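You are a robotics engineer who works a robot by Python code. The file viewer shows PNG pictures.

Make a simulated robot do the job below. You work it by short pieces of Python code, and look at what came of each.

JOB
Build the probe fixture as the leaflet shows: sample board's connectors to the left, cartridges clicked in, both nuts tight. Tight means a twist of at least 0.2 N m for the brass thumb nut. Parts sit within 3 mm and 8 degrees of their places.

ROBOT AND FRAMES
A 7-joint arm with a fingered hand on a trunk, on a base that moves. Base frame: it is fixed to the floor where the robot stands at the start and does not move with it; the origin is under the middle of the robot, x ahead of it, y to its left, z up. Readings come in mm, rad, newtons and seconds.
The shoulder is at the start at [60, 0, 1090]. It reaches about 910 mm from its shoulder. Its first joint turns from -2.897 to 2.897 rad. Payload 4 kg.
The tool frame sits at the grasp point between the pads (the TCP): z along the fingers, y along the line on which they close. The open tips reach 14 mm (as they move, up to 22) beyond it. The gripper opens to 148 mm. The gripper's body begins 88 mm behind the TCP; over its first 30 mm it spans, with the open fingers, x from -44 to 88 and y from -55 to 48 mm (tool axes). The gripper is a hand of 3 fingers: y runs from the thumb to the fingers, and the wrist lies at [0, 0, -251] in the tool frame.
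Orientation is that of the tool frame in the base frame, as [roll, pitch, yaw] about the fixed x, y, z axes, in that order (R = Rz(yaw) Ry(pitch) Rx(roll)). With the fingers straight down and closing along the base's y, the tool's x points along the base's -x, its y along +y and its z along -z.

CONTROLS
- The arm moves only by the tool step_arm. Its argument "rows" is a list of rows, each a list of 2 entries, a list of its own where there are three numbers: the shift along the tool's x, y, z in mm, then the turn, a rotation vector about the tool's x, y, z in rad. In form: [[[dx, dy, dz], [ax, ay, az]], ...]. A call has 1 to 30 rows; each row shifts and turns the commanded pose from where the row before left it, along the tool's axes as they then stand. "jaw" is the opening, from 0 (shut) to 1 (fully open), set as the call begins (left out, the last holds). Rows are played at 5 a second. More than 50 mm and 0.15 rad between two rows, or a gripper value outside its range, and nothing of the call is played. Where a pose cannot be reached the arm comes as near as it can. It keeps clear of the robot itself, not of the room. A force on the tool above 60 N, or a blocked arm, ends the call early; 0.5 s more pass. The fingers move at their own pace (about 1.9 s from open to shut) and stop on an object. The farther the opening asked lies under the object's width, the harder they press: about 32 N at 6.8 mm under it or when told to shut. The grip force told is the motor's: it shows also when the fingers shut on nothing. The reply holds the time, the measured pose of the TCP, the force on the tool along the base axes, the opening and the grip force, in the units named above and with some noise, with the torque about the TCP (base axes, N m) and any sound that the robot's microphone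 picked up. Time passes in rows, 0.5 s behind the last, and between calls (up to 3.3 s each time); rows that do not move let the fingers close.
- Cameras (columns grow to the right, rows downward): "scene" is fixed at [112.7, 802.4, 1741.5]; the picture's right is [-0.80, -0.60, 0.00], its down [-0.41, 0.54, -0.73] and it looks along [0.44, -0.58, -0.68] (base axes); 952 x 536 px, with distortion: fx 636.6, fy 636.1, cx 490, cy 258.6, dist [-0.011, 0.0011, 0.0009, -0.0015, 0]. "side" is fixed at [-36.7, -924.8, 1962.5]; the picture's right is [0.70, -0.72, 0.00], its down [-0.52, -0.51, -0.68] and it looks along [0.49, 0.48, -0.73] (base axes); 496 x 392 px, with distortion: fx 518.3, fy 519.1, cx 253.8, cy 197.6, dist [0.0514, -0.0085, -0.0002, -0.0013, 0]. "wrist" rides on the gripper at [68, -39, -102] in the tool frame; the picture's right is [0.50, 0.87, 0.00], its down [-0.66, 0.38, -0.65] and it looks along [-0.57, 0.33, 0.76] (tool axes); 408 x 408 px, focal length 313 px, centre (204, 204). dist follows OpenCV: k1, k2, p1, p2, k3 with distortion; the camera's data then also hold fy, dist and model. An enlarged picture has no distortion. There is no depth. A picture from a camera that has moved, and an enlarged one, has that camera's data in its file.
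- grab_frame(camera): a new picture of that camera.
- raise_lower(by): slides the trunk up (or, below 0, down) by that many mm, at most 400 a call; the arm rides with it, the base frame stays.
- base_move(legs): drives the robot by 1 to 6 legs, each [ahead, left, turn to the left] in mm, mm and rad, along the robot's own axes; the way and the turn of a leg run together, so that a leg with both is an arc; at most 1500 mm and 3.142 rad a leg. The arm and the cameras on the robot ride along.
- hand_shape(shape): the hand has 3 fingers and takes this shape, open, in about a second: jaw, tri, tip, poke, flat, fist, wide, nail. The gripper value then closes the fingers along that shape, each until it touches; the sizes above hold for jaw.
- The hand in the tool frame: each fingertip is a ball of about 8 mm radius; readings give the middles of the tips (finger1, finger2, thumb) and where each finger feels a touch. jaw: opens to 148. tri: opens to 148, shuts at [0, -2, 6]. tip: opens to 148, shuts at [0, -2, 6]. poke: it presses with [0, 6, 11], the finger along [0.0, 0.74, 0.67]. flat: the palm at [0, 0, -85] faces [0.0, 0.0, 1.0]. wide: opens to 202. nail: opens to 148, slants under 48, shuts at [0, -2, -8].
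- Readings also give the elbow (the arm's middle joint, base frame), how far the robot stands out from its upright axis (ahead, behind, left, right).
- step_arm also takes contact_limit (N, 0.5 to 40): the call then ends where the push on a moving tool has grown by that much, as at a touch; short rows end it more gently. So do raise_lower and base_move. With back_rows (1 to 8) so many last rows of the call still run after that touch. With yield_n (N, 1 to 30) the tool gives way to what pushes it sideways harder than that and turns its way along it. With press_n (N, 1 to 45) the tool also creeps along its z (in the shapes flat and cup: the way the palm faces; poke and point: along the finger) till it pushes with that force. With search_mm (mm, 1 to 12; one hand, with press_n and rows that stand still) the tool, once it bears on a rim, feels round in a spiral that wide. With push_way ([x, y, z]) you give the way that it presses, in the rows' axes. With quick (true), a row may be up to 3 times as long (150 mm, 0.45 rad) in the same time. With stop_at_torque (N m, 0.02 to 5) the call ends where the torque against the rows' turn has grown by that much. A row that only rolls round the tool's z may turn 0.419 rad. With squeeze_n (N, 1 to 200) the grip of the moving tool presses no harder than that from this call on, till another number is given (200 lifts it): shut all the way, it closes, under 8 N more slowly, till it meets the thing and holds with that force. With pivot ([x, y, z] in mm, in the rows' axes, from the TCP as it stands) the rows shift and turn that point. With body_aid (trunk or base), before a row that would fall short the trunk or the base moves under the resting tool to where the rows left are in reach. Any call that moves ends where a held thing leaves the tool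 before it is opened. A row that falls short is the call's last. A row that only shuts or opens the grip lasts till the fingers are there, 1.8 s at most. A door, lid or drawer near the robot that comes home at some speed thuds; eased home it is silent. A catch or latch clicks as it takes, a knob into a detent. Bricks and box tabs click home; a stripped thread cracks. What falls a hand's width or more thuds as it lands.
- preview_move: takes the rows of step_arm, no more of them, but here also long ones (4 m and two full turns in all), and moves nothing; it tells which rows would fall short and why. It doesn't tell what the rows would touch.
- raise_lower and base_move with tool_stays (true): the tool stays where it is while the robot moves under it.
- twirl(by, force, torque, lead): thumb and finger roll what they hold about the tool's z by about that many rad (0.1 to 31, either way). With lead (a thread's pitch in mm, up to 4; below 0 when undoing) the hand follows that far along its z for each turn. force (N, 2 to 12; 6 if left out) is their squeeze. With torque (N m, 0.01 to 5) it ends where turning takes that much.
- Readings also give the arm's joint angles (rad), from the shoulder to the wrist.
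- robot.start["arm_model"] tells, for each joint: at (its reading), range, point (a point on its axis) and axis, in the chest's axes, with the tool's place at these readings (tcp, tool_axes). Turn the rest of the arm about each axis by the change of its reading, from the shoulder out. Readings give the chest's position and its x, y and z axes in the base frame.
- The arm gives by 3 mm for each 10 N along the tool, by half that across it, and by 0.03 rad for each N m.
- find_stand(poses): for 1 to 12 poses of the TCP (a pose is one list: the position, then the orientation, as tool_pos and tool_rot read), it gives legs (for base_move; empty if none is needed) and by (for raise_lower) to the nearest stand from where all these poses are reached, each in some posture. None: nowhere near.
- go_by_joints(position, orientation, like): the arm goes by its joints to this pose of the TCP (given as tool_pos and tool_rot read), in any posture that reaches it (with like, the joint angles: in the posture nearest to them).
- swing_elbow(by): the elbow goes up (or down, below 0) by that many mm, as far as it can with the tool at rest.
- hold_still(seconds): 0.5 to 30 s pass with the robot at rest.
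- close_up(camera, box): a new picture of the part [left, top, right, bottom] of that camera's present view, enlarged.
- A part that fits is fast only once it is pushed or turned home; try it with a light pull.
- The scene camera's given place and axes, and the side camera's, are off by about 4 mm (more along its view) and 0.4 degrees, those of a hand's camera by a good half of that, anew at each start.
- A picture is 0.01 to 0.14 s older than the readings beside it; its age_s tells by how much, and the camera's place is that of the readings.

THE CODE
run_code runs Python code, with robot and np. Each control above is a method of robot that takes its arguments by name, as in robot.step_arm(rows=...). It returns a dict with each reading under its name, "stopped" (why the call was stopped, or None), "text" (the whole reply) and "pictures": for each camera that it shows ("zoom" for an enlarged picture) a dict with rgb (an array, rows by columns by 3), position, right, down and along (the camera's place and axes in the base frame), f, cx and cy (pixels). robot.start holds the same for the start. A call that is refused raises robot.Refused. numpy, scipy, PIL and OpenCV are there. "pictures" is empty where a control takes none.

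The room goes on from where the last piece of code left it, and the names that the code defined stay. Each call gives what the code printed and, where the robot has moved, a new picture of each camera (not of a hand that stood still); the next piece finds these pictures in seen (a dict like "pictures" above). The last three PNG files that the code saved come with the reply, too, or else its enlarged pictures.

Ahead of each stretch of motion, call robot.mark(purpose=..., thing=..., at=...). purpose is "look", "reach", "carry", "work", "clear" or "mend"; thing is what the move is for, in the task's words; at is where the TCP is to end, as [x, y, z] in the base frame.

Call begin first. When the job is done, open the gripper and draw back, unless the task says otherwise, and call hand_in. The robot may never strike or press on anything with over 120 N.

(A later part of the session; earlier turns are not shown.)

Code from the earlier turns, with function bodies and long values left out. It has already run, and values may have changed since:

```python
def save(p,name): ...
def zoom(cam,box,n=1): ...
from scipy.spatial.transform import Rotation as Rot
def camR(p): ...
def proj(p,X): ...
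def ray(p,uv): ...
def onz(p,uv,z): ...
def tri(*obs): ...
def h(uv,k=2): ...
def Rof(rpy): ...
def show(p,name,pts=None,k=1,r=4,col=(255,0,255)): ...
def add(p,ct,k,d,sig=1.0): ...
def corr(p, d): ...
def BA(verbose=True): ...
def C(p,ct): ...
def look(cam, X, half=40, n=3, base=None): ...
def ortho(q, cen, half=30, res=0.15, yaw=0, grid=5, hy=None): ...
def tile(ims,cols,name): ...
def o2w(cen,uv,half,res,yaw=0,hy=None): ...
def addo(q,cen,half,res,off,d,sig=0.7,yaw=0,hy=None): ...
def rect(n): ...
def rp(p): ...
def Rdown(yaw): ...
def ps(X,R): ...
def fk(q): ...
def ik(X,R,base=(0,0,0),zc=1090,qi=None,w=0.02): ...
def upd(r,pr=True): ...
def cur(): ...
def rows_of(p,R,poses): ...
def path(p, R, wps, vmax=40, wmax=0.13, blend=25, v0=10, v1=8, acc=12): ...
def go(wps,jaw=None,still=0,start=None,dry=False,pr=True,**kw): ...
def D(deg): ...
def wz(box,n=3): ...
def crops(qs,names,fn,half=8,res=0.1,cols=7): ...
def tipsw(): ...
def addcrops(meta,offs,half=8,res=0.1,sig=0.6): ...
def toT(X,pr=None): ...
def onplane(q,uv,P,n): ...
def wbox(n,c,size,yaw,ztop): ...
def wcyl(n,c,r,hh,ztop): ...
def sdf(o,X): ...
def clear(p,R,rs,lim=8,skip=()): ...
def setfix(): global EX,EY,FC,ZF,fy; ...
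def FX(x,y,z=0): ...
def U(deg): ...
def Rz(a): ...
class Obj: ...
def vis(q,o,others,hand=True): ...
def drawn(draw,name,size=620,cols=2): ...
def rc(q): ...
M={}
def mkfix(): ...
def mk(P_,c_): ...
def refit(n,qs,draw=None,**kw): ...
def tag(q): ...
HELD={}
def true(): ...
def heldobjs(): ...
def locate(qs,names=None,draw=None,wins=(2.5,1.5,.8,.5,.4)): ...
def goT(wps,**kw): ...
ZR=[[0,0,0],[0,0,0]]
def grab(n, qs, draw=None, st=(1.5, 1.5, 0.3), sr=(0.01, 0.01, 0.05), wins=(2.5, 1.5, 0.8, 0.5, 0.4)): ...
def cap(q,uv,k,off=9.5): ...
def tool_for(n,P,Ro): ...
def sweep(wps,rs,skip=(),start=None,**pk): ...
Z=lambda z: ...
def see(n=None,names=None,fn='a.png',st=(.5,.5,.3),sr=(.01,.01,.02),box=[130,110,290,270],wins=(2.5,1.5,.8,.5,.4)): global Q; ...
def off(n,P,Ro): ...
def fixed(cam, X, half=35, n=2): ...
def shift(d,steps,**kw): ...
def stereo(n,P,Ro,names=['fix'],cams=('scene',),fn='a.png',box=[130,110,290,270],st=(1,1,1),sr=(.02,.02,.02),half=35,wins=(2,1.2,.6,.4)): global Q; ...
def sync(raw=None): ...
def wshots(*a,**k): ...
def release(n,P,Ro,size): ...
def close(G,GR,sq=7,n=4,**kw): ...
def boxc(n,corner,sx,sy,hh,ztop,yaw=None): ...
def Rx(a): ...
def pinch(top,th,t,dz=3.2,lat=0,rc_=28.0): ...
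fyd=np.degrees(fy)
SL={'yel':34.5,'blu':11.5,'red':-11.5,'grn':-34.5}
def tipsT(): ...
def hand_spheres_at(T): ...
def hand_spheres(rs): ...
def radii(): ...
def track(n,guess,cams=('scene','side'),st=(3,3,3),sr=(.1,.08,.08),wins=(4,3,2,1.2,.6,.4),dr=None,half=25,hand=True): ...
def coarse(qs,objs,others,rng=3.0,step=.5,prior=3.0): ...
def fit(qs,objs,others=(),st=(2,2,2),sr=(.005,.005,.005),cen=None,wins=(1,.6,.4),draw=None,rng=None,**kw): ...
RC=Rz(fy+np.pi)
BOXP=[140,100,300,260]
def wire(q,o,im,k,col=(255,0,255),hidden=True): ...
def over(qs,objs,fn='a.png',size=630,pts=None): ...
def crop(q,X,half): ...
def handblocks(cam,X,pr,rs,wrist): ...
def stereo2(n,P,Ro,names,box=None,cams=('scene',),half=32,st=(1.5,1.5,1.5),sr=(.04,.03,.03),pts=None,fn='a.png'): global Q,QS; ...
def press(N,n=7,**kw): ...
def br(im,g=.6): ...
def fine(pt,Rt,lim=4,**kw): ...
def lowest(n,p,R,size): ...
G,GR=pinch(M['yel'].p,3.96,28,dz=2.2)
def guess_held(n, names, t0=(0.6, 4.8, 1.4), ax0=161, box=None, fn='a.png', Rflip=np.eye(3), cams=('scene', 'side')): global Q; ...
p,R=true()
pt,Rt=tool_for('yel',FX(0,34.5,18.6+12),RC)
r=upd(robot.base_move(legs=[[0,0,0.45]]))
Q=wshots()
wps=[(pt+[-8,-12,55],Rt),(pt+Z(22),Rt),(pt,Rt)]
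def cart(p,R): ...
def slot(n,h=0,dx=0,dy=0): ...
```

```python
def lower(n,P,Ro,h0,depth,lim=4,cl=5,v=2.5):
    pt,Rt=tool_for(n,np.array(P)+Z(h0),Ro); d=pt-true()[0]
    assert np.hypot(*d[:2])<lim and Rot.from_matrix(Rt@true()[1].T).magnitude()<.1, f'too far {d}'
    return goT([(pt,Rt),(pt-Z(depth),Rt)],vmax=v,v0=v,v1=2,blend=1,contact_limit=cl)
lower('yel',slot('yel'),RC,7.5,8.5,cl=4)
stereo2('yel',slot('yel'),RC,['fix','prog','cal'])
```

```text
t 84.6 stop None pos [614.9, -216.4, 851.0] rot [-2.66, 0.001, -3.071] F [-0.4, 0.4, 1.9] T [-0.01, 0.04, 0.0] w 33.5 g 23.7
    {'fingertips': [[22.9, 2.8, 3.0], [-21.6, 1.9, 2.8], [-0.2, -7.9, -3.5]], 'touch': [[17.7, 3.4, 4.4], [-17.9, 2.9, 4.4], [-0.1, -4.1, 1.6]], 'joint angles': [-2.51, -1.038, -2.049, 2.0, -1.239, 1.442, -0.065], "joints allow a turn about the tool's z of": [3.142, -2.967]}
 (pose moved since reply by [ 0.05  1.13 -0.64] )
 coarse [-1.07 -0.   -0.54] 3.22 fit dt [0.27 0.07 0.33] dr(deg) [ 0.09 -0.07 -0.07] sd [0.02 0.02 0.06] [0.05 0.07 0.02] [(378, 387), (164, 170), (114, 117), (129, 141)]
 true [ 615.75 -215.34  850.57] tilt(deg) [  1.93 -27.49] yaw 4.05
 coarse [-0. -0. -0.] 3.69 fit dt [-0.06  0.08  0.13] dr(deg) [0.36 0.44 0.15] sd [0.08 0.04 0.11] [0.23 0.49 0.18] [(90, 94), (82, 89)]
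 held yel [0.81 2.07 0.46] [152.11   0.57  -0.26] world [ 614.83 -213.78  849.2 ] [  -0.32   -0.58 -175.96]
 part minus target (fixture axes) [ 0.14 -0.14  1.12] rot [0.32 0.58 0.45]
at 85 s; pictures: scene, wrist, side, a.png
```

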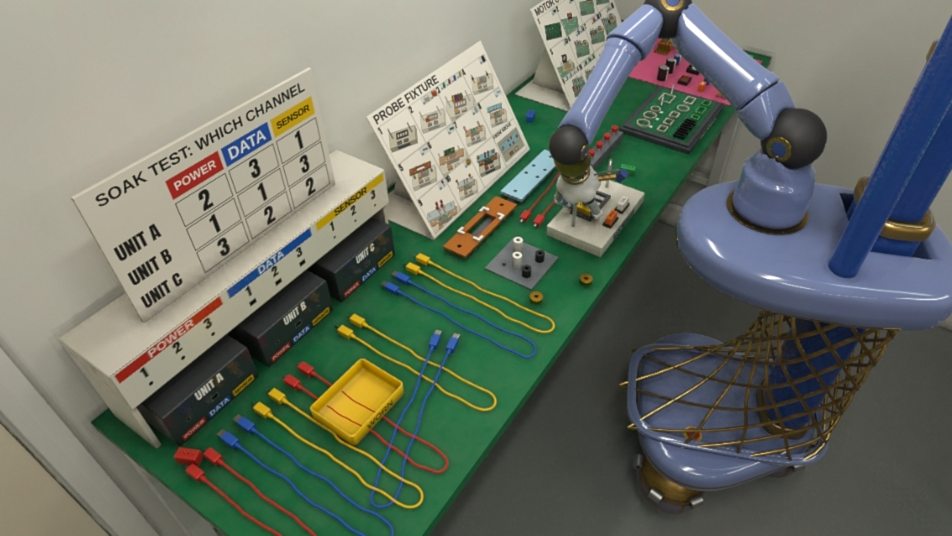

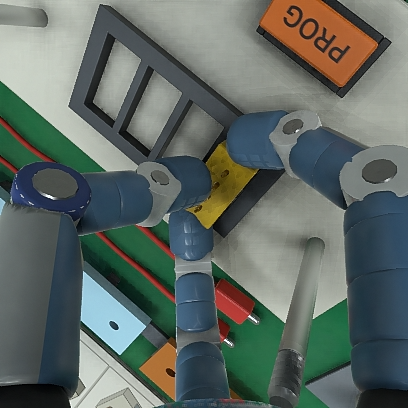

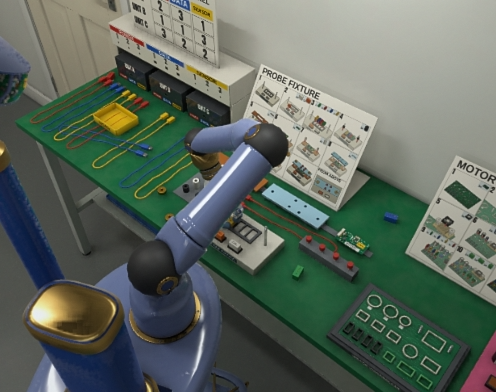

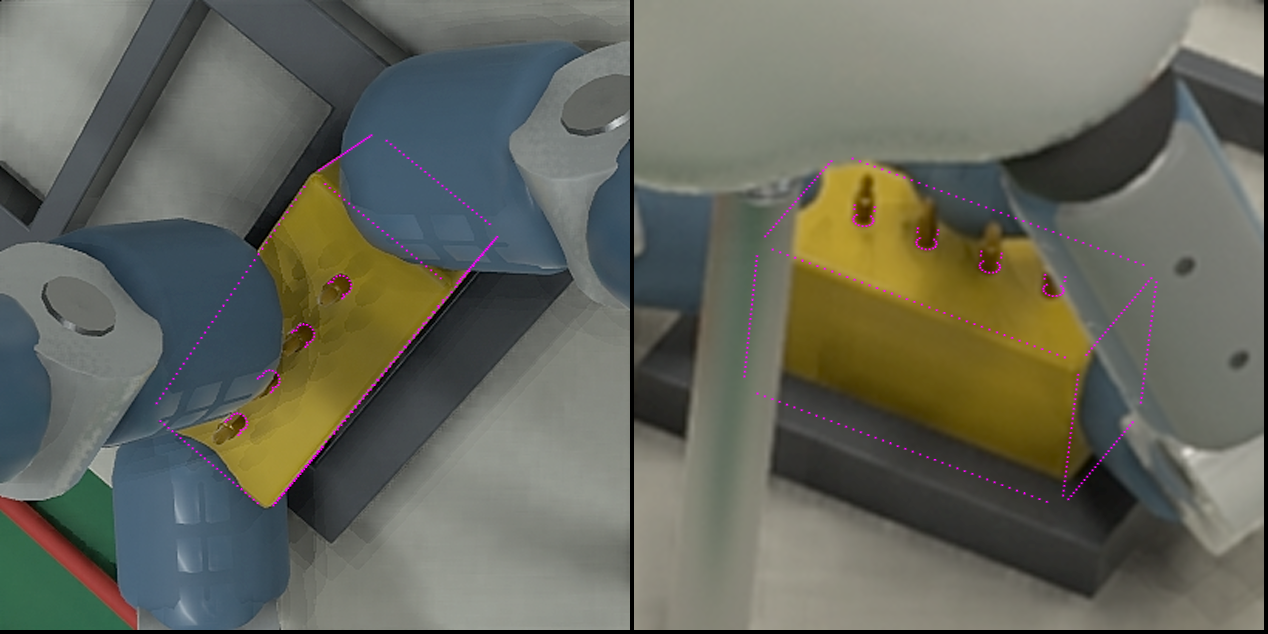

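```python
robot.mark(purpose='work',thing='yellow cartridge',at=[float(v) for v in true()[0]-Z(1.5)])
press(25,7)
stereo2('yel',slot('yel'),RC,['fix','prog','cal'])
```

```text
t 86.2 stop None pos [614.9, -214.5, 847.6] rot [-2.658, 0.006, -3.07] F [-0.2, 2.6, 24.6] T [-0.05, 0.01, 0.0] w 35.8 g 24.1
    {'mean force': [-0.93, 2.25, 20.25], 'fingertips': [[23.9, 1.0, 1.9], [-21.7, 0.8, 1.4], [0.2, -8.9, -4.0]], 'touch': [[18.6, 2.0, 4.2], [-18.0, 1.7, 5.2], [-0.7, -5.8, 1.1]], 'joint angles': [-2.517, -1.045, -2.054, 1.997, -1.246, 1.442, -0.058], "joints allow a turn about the tool's z of": [3.142, -2.967]}
 (pose moved since reply by [0.82 0.9  1.73] )
 coarse [-0.    0.54  1.61] 3.23 fit dt [ 0.05 -0.29 -0.22] dr(deg) [ 0.2  -0.03  0.04] sd [0.02 0.02 0.07] [0.05 0.07 0.02] [(383, 386), (162, 165), (106, 111), (125, 130)]
 true [ 615.67 -213.86  847.94] tilt(deg) [  2.24 -27.65] yaw 3.92
 coarse [-0.   -1.07  2.14] 3.05 fit dt [ 0.02 -0.13 -0.16] dr(deg) [-1.72 -0.13  0.73] sd [0.08 0.04 0.12] [0.71 0.56 0.21] [(68, 70), (72, 78)]
 held yel [ 0.86  0.08 -0.74] [153.84   0.24  -0.9 ] world [ 614.78 -213.51  848.56] [   1.6    -0.26 -175.2 ]
 part minus target (fixture axes) [0.1  0.14 0.47] rot [-1.6   0.25  1.22]
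at 86 s; pictures: scene, wrist, side, a.png
```

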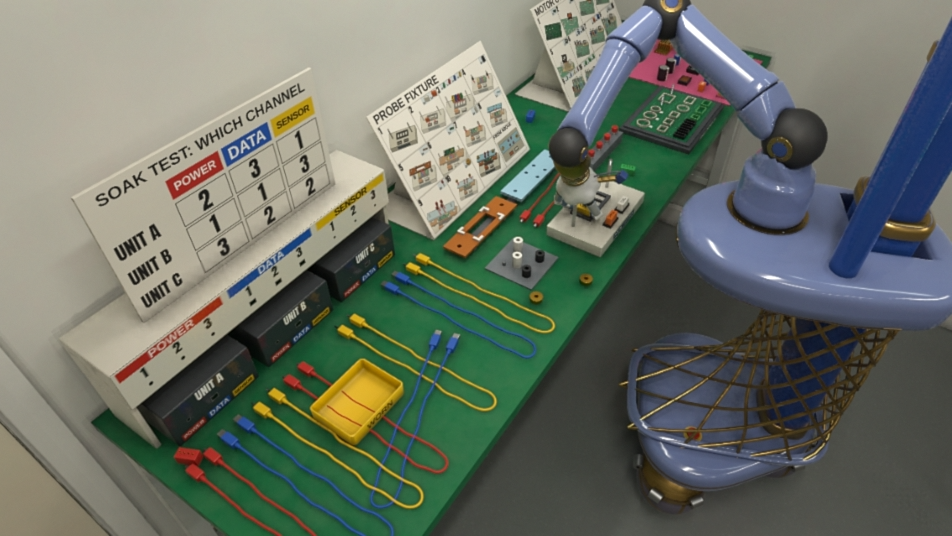

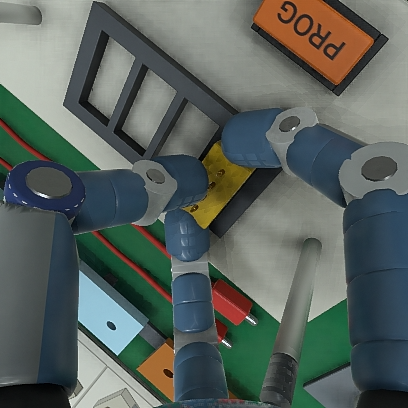

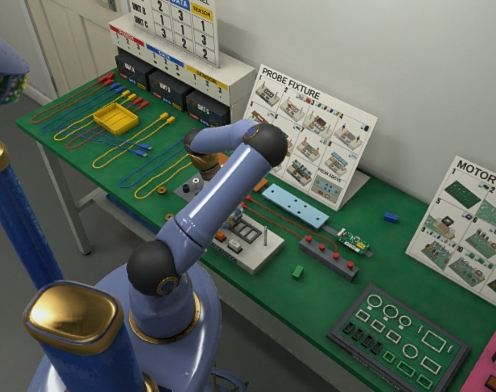

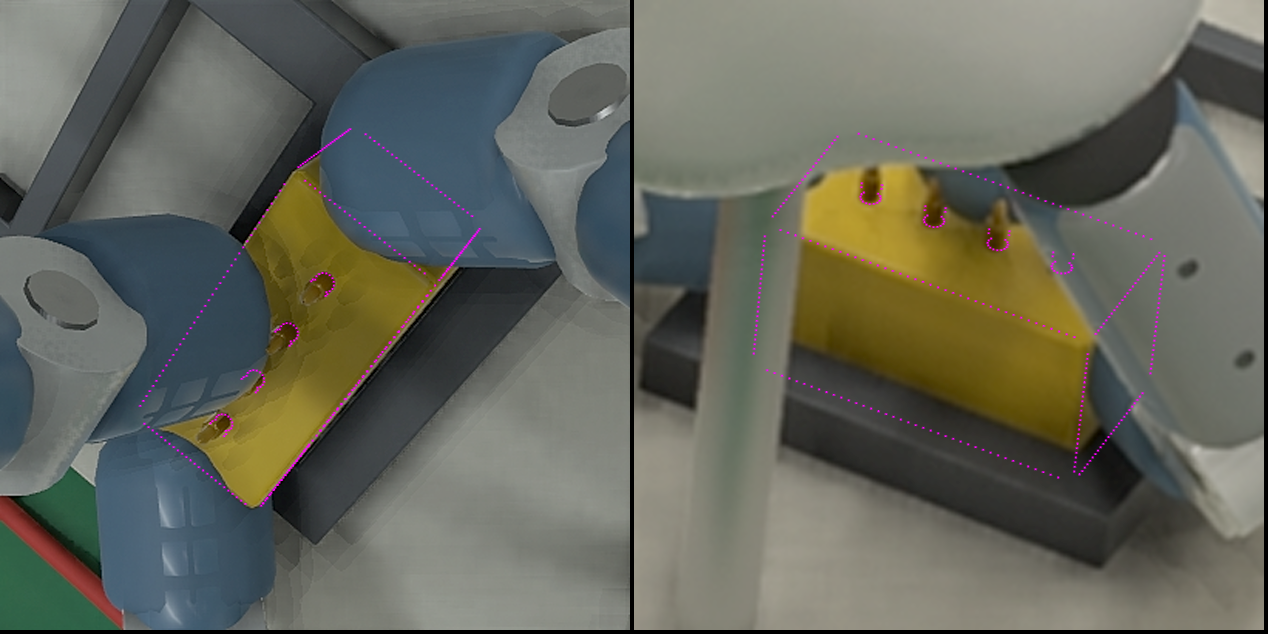

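```python
press(42,7)
stereo2('yel',slot('yel'),RC,['fix','prog','cal'])
```

```text
t 87.9 stop None pos [615.1, -213.6, 846.3] rot [-2.653, 0.009, -3.07] F [-1.6, 2.7, 43.2] T [-0.17, 0.03, -0.04] w 38.2 g 23.8
    {'mean force': [-0.63, 2.03, 38.47], 'fingertips': [[22.9, -0.6, 1.2], [-22.4, -0.4, 1.0], [0.2, -10.1, -4.1]], 'touch': [[19.1, -0.2, 3.8], [-18.4, 0.5, 4.0], [0.1, -7.2, 0.7]], 'joint angles': [-2.527, -1.052, -2.061, 1.99, -1.251, 1.447, -0.054], "joints allow a turn about the tool's z of": [3.142, -2.967]}
 (pose moved since reply by [-0.12 -0.95  2.02] )
 coarse [-0.54 -1.61  1.61] 3.16 fit dt [-0.13  0.05  0.33] dr(deg) [ 0.22 -0.13 -0.09] sd [0.02 0.02 0.07] [0.05 0.07 0.02] [(381, 387), (188, 198), (129, 134), (180, 187)]
 true [ 615.64 -213.    846.38] tilt(deg) [  2.33 -28.04] yaw 3.88
 coarse [-0.   -0.54  1.61] 3.07 fit dt [-0.13 -0.35 -0.09] dr(deg) [ 2.18  1.07 -0.69] sd [0.11 0.03 0.15] [0.22 0.44 0.16] [(87, 89), (40, 43)]
 held yel [ 1.03 -1.4  -1.68] [151.58   1.35  -0.73] world [ 614.62 -213.52  848.51] [  -0.25   -1.09 -175.87]
 part minus target (fixture axes) [-0.05  0.14  0.43] rot [0.25 1.09 0.55]
at 88 s; pictures: scene, wrist, side, a.png
```

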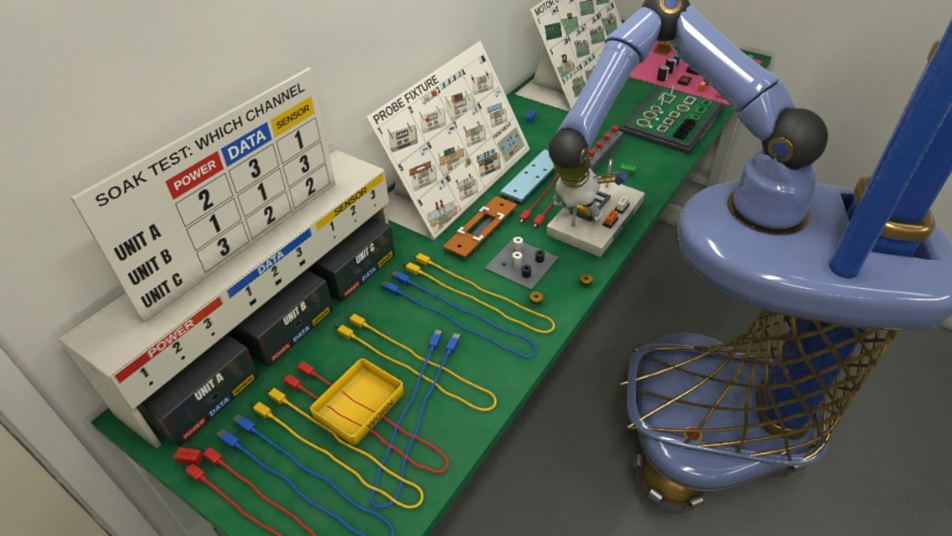

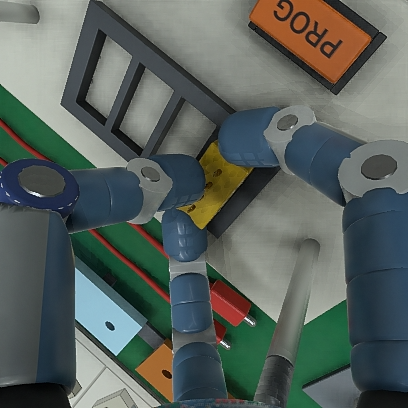

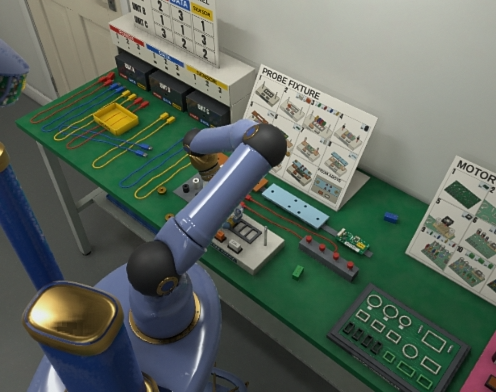

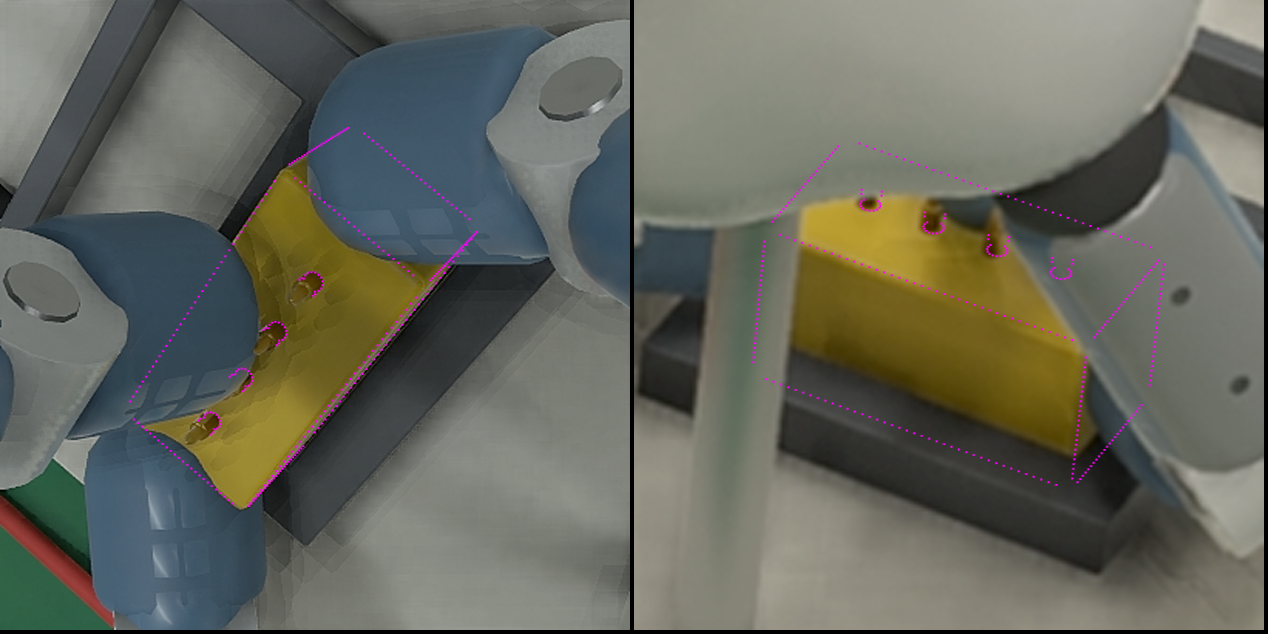

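```python
r=shift([0,0,14.0],5,still=1)
stereo2('yel',slot('yel'),RC,['fix','prog','cal'],fn='b.png')
```

```text
t 89.2 stop None pos [616.3, -214.6, 849.5] rot [-2.661, 0.003, -3.072] F [-1.0, 0.3, 4.7] T [0.01, -0.01, 0.01] w 34.8 g 23.8
    {'fingertips': [[22.7, 1.8, 2.0], [-22.2, 2.3, 2.2], [0.4, -8.9, -3.4]], 'touch': [[18.6, 1.7, 4.0], [-17.7, 2.2, 3.7], [0.6, -4.8, 1.3]], 'joint angles': [-2.513, -1.042, -2.051, 1.997, -1.243, 1.443, -0.061], "joints allow a turn about the tool's z of": [3.142, -2.967]}
 (pose moved since reply by [-0.81 -0.5   0.83] )
 coarse [-0.54 -1.07  1.61] 3.01 fit dt [0.18 0.24 0.2 ] dr(deg) [ 0.19 -0.1   0.02] sd [0.02 0.02 0.07] [0.05 0.07 0.02] [(378, 381), (188, 193), (128, 136), (169, 175)]
 true [ 615.85 -214.27  848.52] tilt(deg) [  1.99 -27.68] yaw 3.95
 coarse [-0.    1.07 -2.14] 3.45 fit dt [-0.12 -0.02  0.27] dr(deg) [ 0.16 -0.26  0.27] sd [0.08 0.03 0.12] [0.27 0.48 0.18] [(79, 80), (76, 77)]
 held yel [ 1.09  0.4  -0.51] [151.44   0.98  -0.85] world [ 614.72 -213.75  848.78] [  -0.79   -1.12 -175.68]
 part minus target (fixture axes) [ 0.03 -0.1   0.7 ] rot [0.78 1.13 0.73]
at 89 s; pictures: scene, wrist, side, b.png
```

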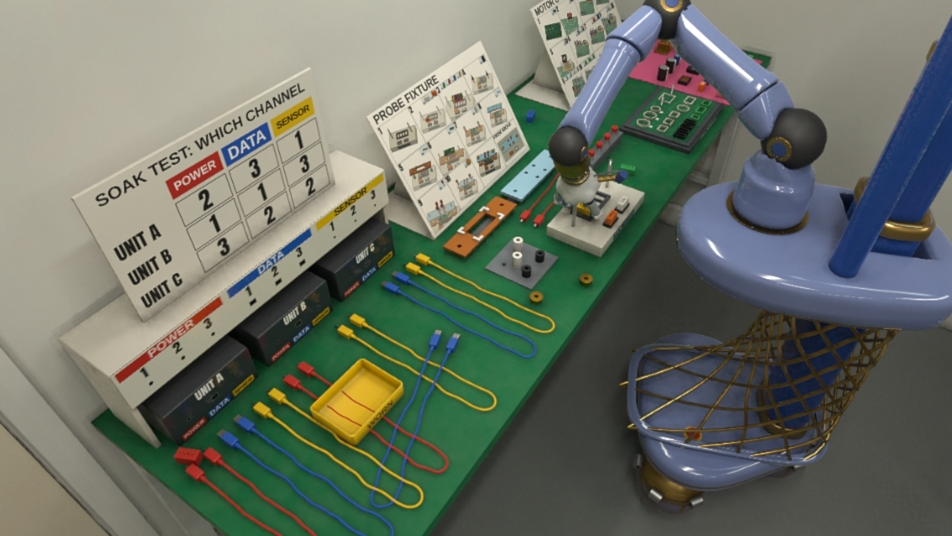

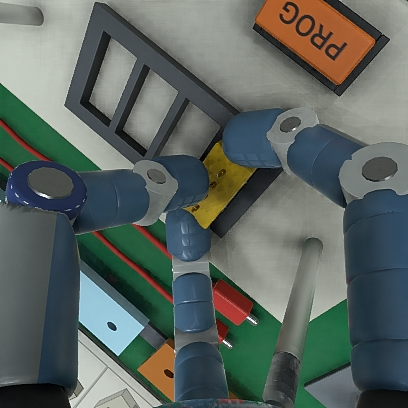

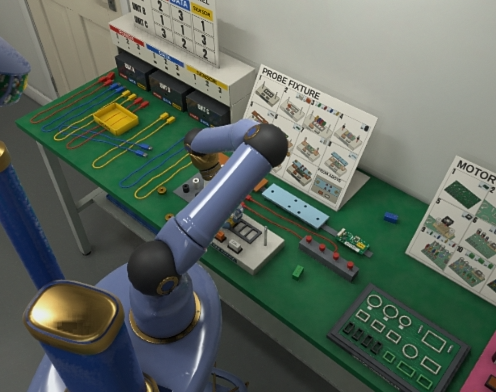

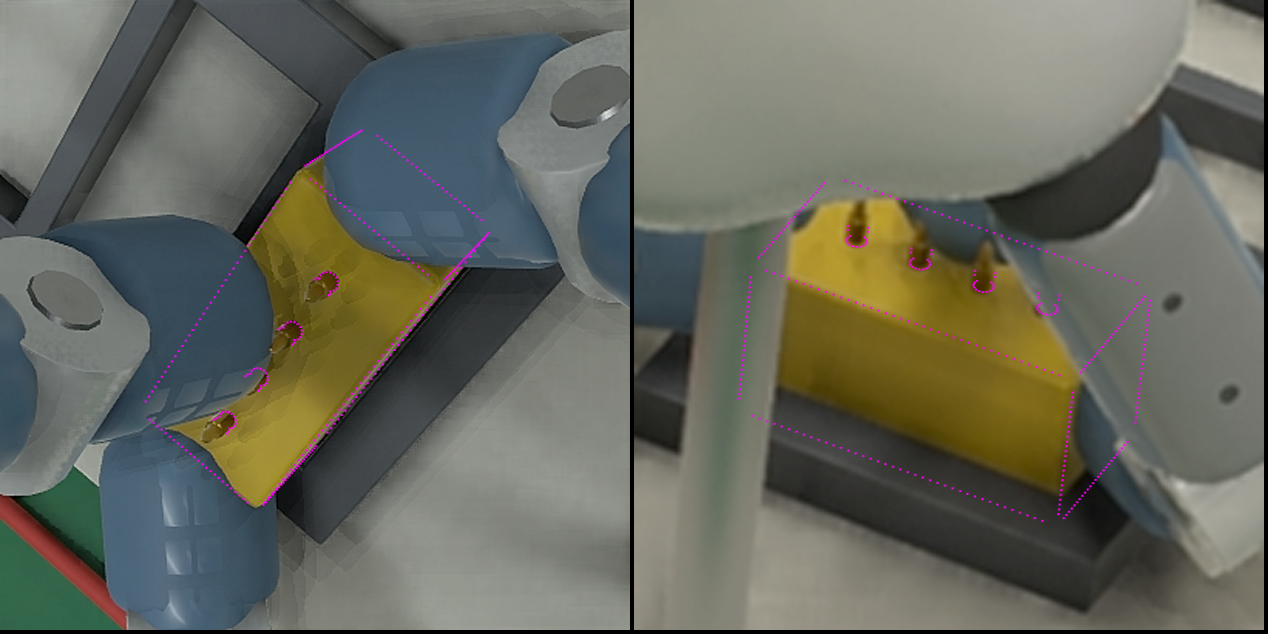

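```python
r=shift([0,0,3.0],3,still=2)
stereo2('yel',slot('yel'),RC,['fix','prog','cal'],fn='b.png')
```

```text
t 90.3 stop None pos [615.5, -215.6, 850.5] rot [-2.661, 0.001, -3.072] F [-1.3, 0.9, -0.3] T [0.02, 0.05, -0.01] w 34.2 g 24.0
    {'mean force': [-0.33, 0.75, 0.07], 'fingertips': [[22.6, 2.0, 2.4], [-21.9, 2.0, 3.3], [-0.1, -7.6, -3.6]], 'touch': [[18.1, 2.1, 3.0], [-18.5, 2.0, 2.8], [0.2, -4.5, 0.1]], 'joint angles': [-2.51, -1.04, -2.049, 2.0, -1.241, 1.442, -0.061], "joints allow a turn about the tool's z of": [3.142, -2.967]}
 (pose moved since reply by [ 0.23 -1.   -0.15] )
 coarse [-0.   -1.61  0.54] 3.09 fit dt [ 0.04 -0.17  0.22] dr(deg) [ 0.12  0.02 -0.  ] sd [0.02 0.02 0.06] [0.05 0.07 0.02] [(381, 385), (176, 181), (125, 127), (155, 162)]
 true [ 615.69 -214.83  849.59] tilt(deg) [  1.98 -27.5 ] yaw 3.97
 coarse [-0.    0.54 -0.54] 3.38 fit dt [ 0.3  -0.21 -0.34] dr(deg) [-0.16 -0.33 -0.11] sd [0.08 0.04 0.12] [0.34 0.49 0.19] [(73, 75), (75, 80)]
 held yel [0.77 1.07 0.12] [151.62   0.75  -0.6 ] world [ 614.87 -213.99  848.99] [  -0.79   -0.81 -175.78]
 part minus target (fixture axes) [ 0.16 -0.35  0.9 ] rot [0.79 0.82 0.63]
at 90 s; pictures: scene, wrist, side, b.png
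```

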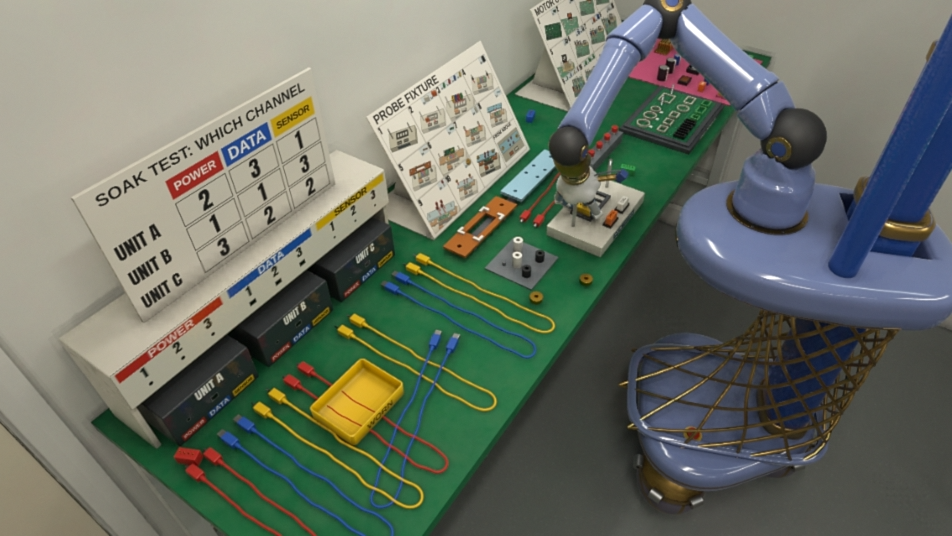

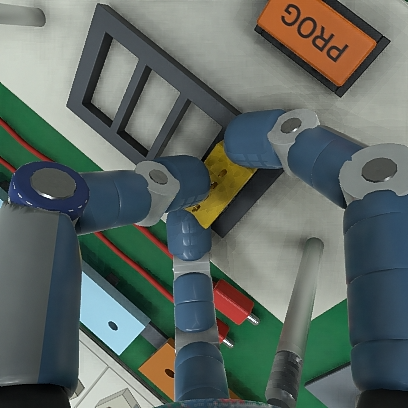

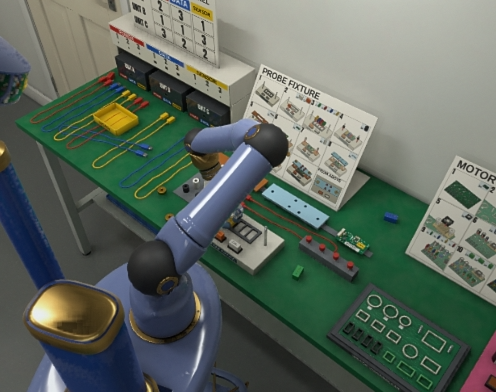

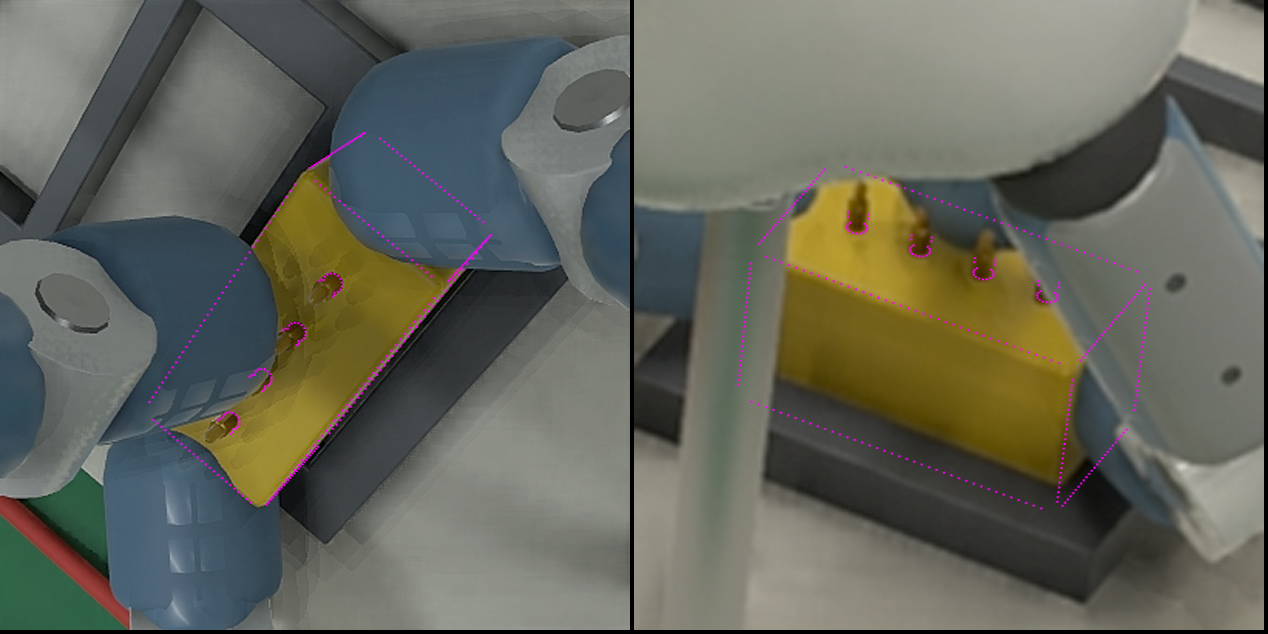

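```python
robot.mark(purpose='clear',thing='yellow pin block',at=[615.7,-226,885])
r=upd(robot.step_arm(rows=[[[0,-2,0.2],[0,0,0]],[[0,-2,0.2],[0,0,0]]],squeeze_n=11))
stereo2('yel',slot('yel'),RC,['fix','prog','cal'],fn='b.png',st=(2,2,2))
```

```text
t 91.5 stop stopped in row 2: the held thing left the tool; the commanded pose is now the measured one pos [614.3, -217.5, 851.7] rot [-2.661, 0.002, -3.071] F [-0.7, 2.4, 1.5] T [0.01, 0.03, -0.02] w 35.6 g 12.0
    {'fingertips': [[23.4, 6.3, 4.4], [-22.6, 6.1, 4.1], [-0.1, -15.4, 0.7]], 'touch': [[18.7, 5.7, 5.2], [-17.7, 6.0, 5.3], None], 'joint angles': [-2.501, -1.033, -2.044, 2.007, -1.237, 1.442, -0.068], "joints allow a turn about the tool's z of": [3.142, -2.967], 'stopped in row 2': 'the held thing left the tool; the commanded pose is now the measured one'}
 (pose moved since reply by [ 1.6  -1.09  1.31] )
 coarse [-0.   -1.07  0.54] 3.21 fit dt [ 0.06 -0.07  0.09] dr(deg) [-0.04 -0.06 -0.  ] sd [0.02 0.02 0.06] [0.05 0.07 0.02] [(344, 361), (174, 177), (127, 132), (137, 159)]
 true [ 615.83 -217.45  852.38] tilt(deg) [  1.94 -27.44] yaw 4.0
 coarse [-0.    1.71 -2.86] 3.02 fit dt [-0.02  0.24  0.24] dr(deg) [ 0.56 -0.31 -0.64] sd [0.06 0.03 0.09] [0.19 0.39 0.14] [(144, 149), (97, 102)]
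 held yel [0.66 4.02 1.54] [151.09   0.73   0.12] world [ 614.98 -214.65  849.15] [  -1.39   -0.51 -176.41]
 part minus target (fixture axes) [ 0.23 -1.01  1.07] rot [1.39 0.51 0.  ]
at 95 s; pictures: scene, wrist, side, b.png
```

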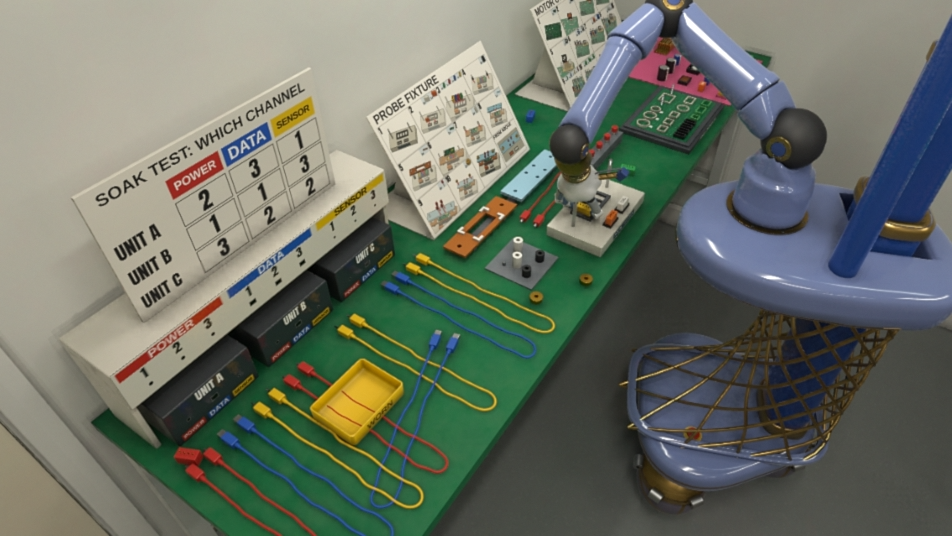

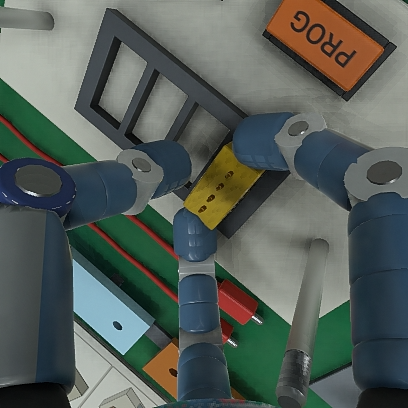

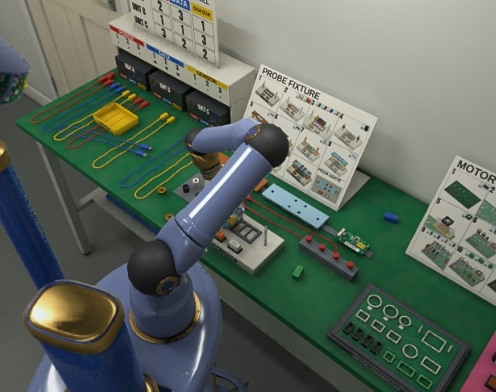

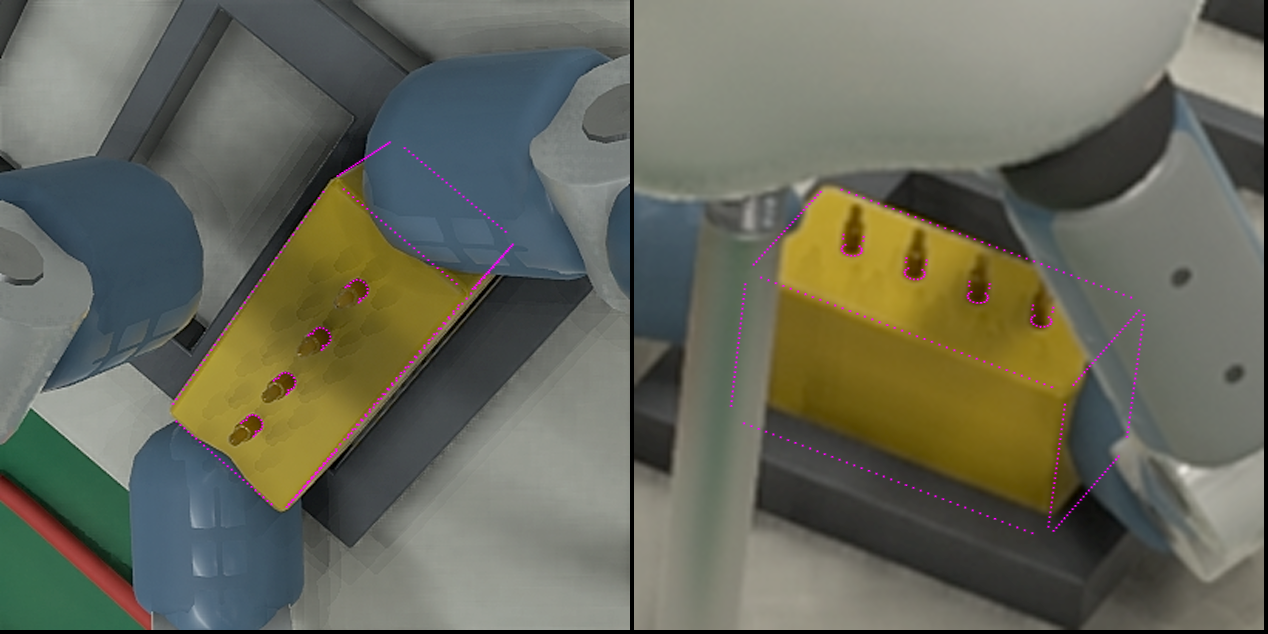

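```python
r=upd(robot.step_arm(rows=[[[0,-3,0],[0,0,0]],[[0,-3.5,-.5],[0,0,0]],[[0,-2.5,-1],[0,0,0]],ZR],jaw=0.33))
HELD.pop('yel'); M['yel']=M['yel'].moved(slot('yel',.5),RC)
Q=wshots(([0,0,204,204],[204,0,408,204],[0,204,204,408],[204,204,408,408],[160,110,320,270])); locate(Q,['fix','prog','cal'],wins=(1,.6,.4))
p,R=true(); HELD['yel']=(toT(slot('yel',.5),(p,R)),R.T@RC)
stereo2('yel',slot('yel'),RC,['fix','prog','cal'],box=[160,110,320,270],fn='b.png')
```

```text
t 98.7 stop None pos [616.0, -225.9, 857.8] rot [-2.662, -0.001, -3.074] F [0.7, -0.7, 4.5] T [0.01, 0.1, 0.05] w 49.1 g 0.0
    {'fingertips': [[27.9, 14.7, 5.3], [-29.9, 19.6, 5.6], [0.2, -31.4, 5.7]], 'touch': [[24.4, 17.9, 14.5], None, None], 'joint angles': [-2.473, -1.018, -2.033, 2.019, -1.232, 1.443, -0.084], "joints allow a turn about the tool's z of": [3.316, -2.967]}
 (pose moved since reply by [-0.25 -0.41  1.77] )
 coarse [-1.07 -0.54  1.61] 3.38 fit dt [ 0.03 -0.13 -0.16] dr(deg) [ 0.01 -0.07  0.02] sd [0.03 0.03 0.05] [0.05 0.06 0.02] [(330, 342), (223, 227), (102, 106), (182, 182)]
 true [ 616.78 -225.65  858.12] tilt(deg) [  1.91 -27.52] yaw 4.01
 coarse [-1.07 -0.54  1.61] 3.38 fit dt [ 0.04 -0.13 -0.16] dr(deg) [ 0.01 -0.06  0.02] sd [0.03 0.03 0.05] [0.05 0.06 0.02] [(331, 342), (224, 227), (101, 106), (182, 182)]
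 true [ 616.78 -225.65  858.12] tilt(deg) [  1.91 -27.52] yaw 4.0
 coarse [-0.    0.54 -0.  ] 3.63 fit dt [ 0.17 -0.09 -0.18] dr(deg) [0.7  0.29 0.04] sd [0.05 0.03 0.08] [0.63 0.28 0.17] [(130, 133), (114, 125)]
 held yel [ 1.06 15.62  2.8 ] [151.69   0.46   0.23] world [ 614.85 -213.21  848.41] [  -0.72   -0.24 -176.38]
 part minus target (fixture axes) [0.19 0.43 0.32] rot [0.72 0.24 0.03]
at 99 s; pictures: scene, wrist, side, b.png
```

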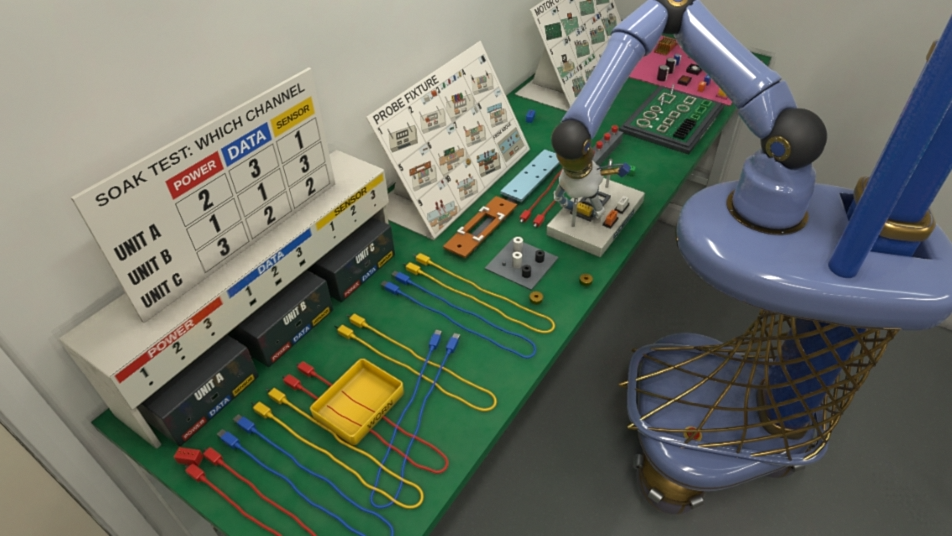

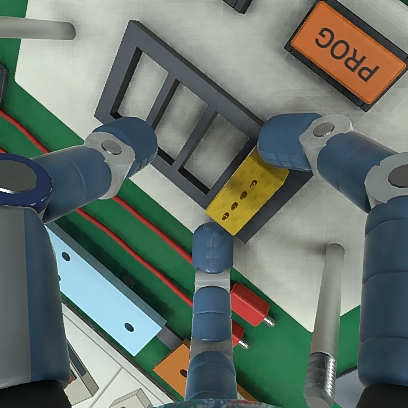

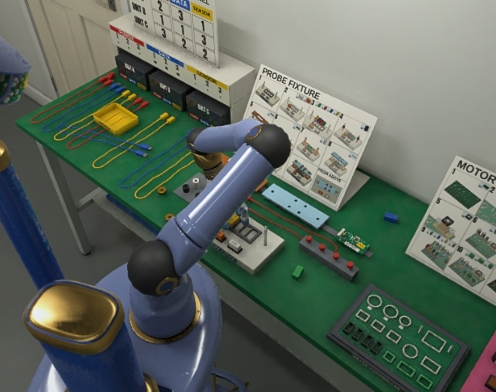

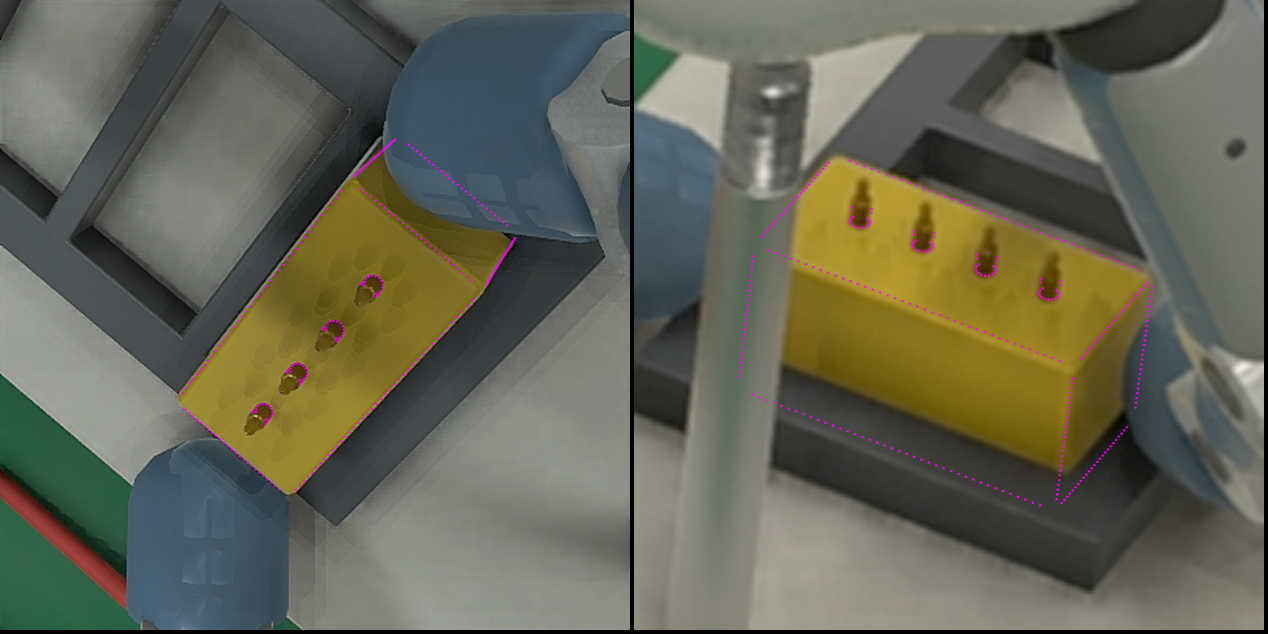

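```python
release('yel',slot('yel',.3,.15,.3),RC,[36,18,19])
p,R=true(); PR=D(fyd); P1=slot('yel',.3)+Z(11.5+5)-PR@[0,8.65,6]
robot.mark(purpose='work',thing='yellow pin block',at=[float(v) for v in P1-Z(5)])
goT([(p+Z(20),R)],v0=6,v1=8,acc=4)
go([(P1+Z(4),PR),(P1,PR)],start=(p+Z(20),R),jaw=0.126,v0=12,v1=4,still=1)
r=shift([0,0,-8],4,contact_limit=4)
r=upd(robot.step_arm(rows=[ZR]*7,press_n=25))
Q=wshots(([0,0,204,204],[204,0,408,204],[0,204,204,408],[204,204,408,408],BOXP)); locate(Q,['fix','prog','cal'],wins=(1,.6,.4))
p,R=true(); HELD['yel']=(toT(slot('yel',.3),(p,R)),R.T@RC)
stereo2('yel',slot('yel'),RC,['fix','prog','cal'],fn='b.png'); HELD.pop('yel');
```

```text
t 99.6 stop None pos [614.9, -226.0, 877.3] rot [-2.661, 0.003, -3.07] F [0.4, -0.2, 0.1] T [-0.05, -0.02, 0.01] w 47.3 g 0.1
    {'fingertips': [[28.5, 16.3, 5.1], [-27.7, 17.0, 5.7], [0.2, -31.4, 5.7]], 'joint angles': [-2.454, -0.979, -1.997, 2.025, -1.197, 1.463, -0.103], "joints allow a turn about the tool's z of": [3.316, -2.967]}
t 101.3 stop None pos [613.8, -222.1, 870.1] rot [3.141, 0.004, -3.077] F [0.3, -0.5, 0.1] T [-0.01, -0.01, 0.04] w 17.4 g 0.0
    {'fingertips': [[14.5, 8.6, 5.8], [-13.4, 8.2, 6.4], [-0.3, -17.5, 5.2]], 'joint angles': [-2.023, -1.031, -1.792, 2.194, -1.223, 1.1, -0.262], "joints allow a turn about the tool's z of": [3.84, -2.793]}
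t 102.5 stop stopped in row 3: the force on the tool changed by as much as was asked; the commanded pose now lies on the row's line, as far along as the tool got pos [615.4, -221.2, 868.5] rot [-3.141, 0.002, -3.078] F [0.1, -0.7, 0.5] T [0.0, -0.02, -0.01] w 18.4 g 0.1
    {'fingertips': [[14.5, 8.6, 5.8], [-14.7, 9.0, 5.7], [-0.3, -17.5, 5.2]], 'touch': [[11.0, 9.5, 12.9], None, None], 'joint angles': [-2.028, -1.035, -1.799, 2.192, -1.229, 1.096, -0.257], "joints allow a turn about the tool's z of": [3.84, -2.793], 'stopped in row 3': "the force on the tool changed by as much as was asked; the commanded pose now lies on the row's line, as far along as the tool got"}
t 104.4 stop None pos [614.3, -221.6, 863.9] rot [3.131, 0.006, -3.078] F [0.2, 0.7, 26.6] T [0.22, -0.01, -0.02] w 18.5 g 0.1
    {'mean force': [0.34, 1.08, 20.69], 'fingertips': [[16.2, 7.5, 6.0], [-16.0, 8.0, 6.1], [-0.3, -17.5, 5.2]], 'touch': [[12.7, 7.2, 13.0], [-12.5, 7.5, 11.7], None], 'joint angles': [-2.028, -1.044, -1.81, 2.192, -1.239, 1.082, -0.258], "joints allow a turn about the tool's z of": [3.665, -2.793]}
 (pose moved since reply by [ 1.09 -0.32  0.65] )
 coarse [-0.   -0.54 -0.  ] 3.09 fit dt [-0.13 -0.08  0.39] dr(deg) [-0.11  0.08 -0.01] sd [0.04 0.05 0.07] [0.08 0.08 0.03] [(358, 364), (189, 192), (35, 35), (143, 151)]
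 true [ 615.52 -221.31  864.16] tilt(deg) [0.45 0.8 ] yaw 3.59
 coarse [-0.   -0.54 -0.  ] 3.04 fit dt [-0.13 -0.07  0.32] dr(deg) [-0.12  0.06  0.  ] sd [0.04 0.05 0.07] [0.08 0.08 0.03] [(352, 358), (172, 172), (35, 35), (117, 122)]
 true [ 615.53 -221.31  864.23] tilt(deg) [0.43 0.81] yaw 3.57
 coarse [-0.    0.54 -0.  ] 2.87 fit dt [ 0.2  -0.12 -0.11] dr(deg) [ 0.22  0.23 -0.85] sd [0.06 0.04 0.08] [0.47 0.47 0.21] [(75, 77), (85, 93)]
 held yel [ 0.27  7.88 15.99] [-179.46    0.7     0.85] world [ 614.89 -213.24  848.35] [  -0.25   -0.24 -177.28]
 part minus target (fixture axes) [0.23 0.4  0.26] rot [ 0.25  0.24 -0.86]
at 104 s; pictures: scene, wrist, side, b.png
```

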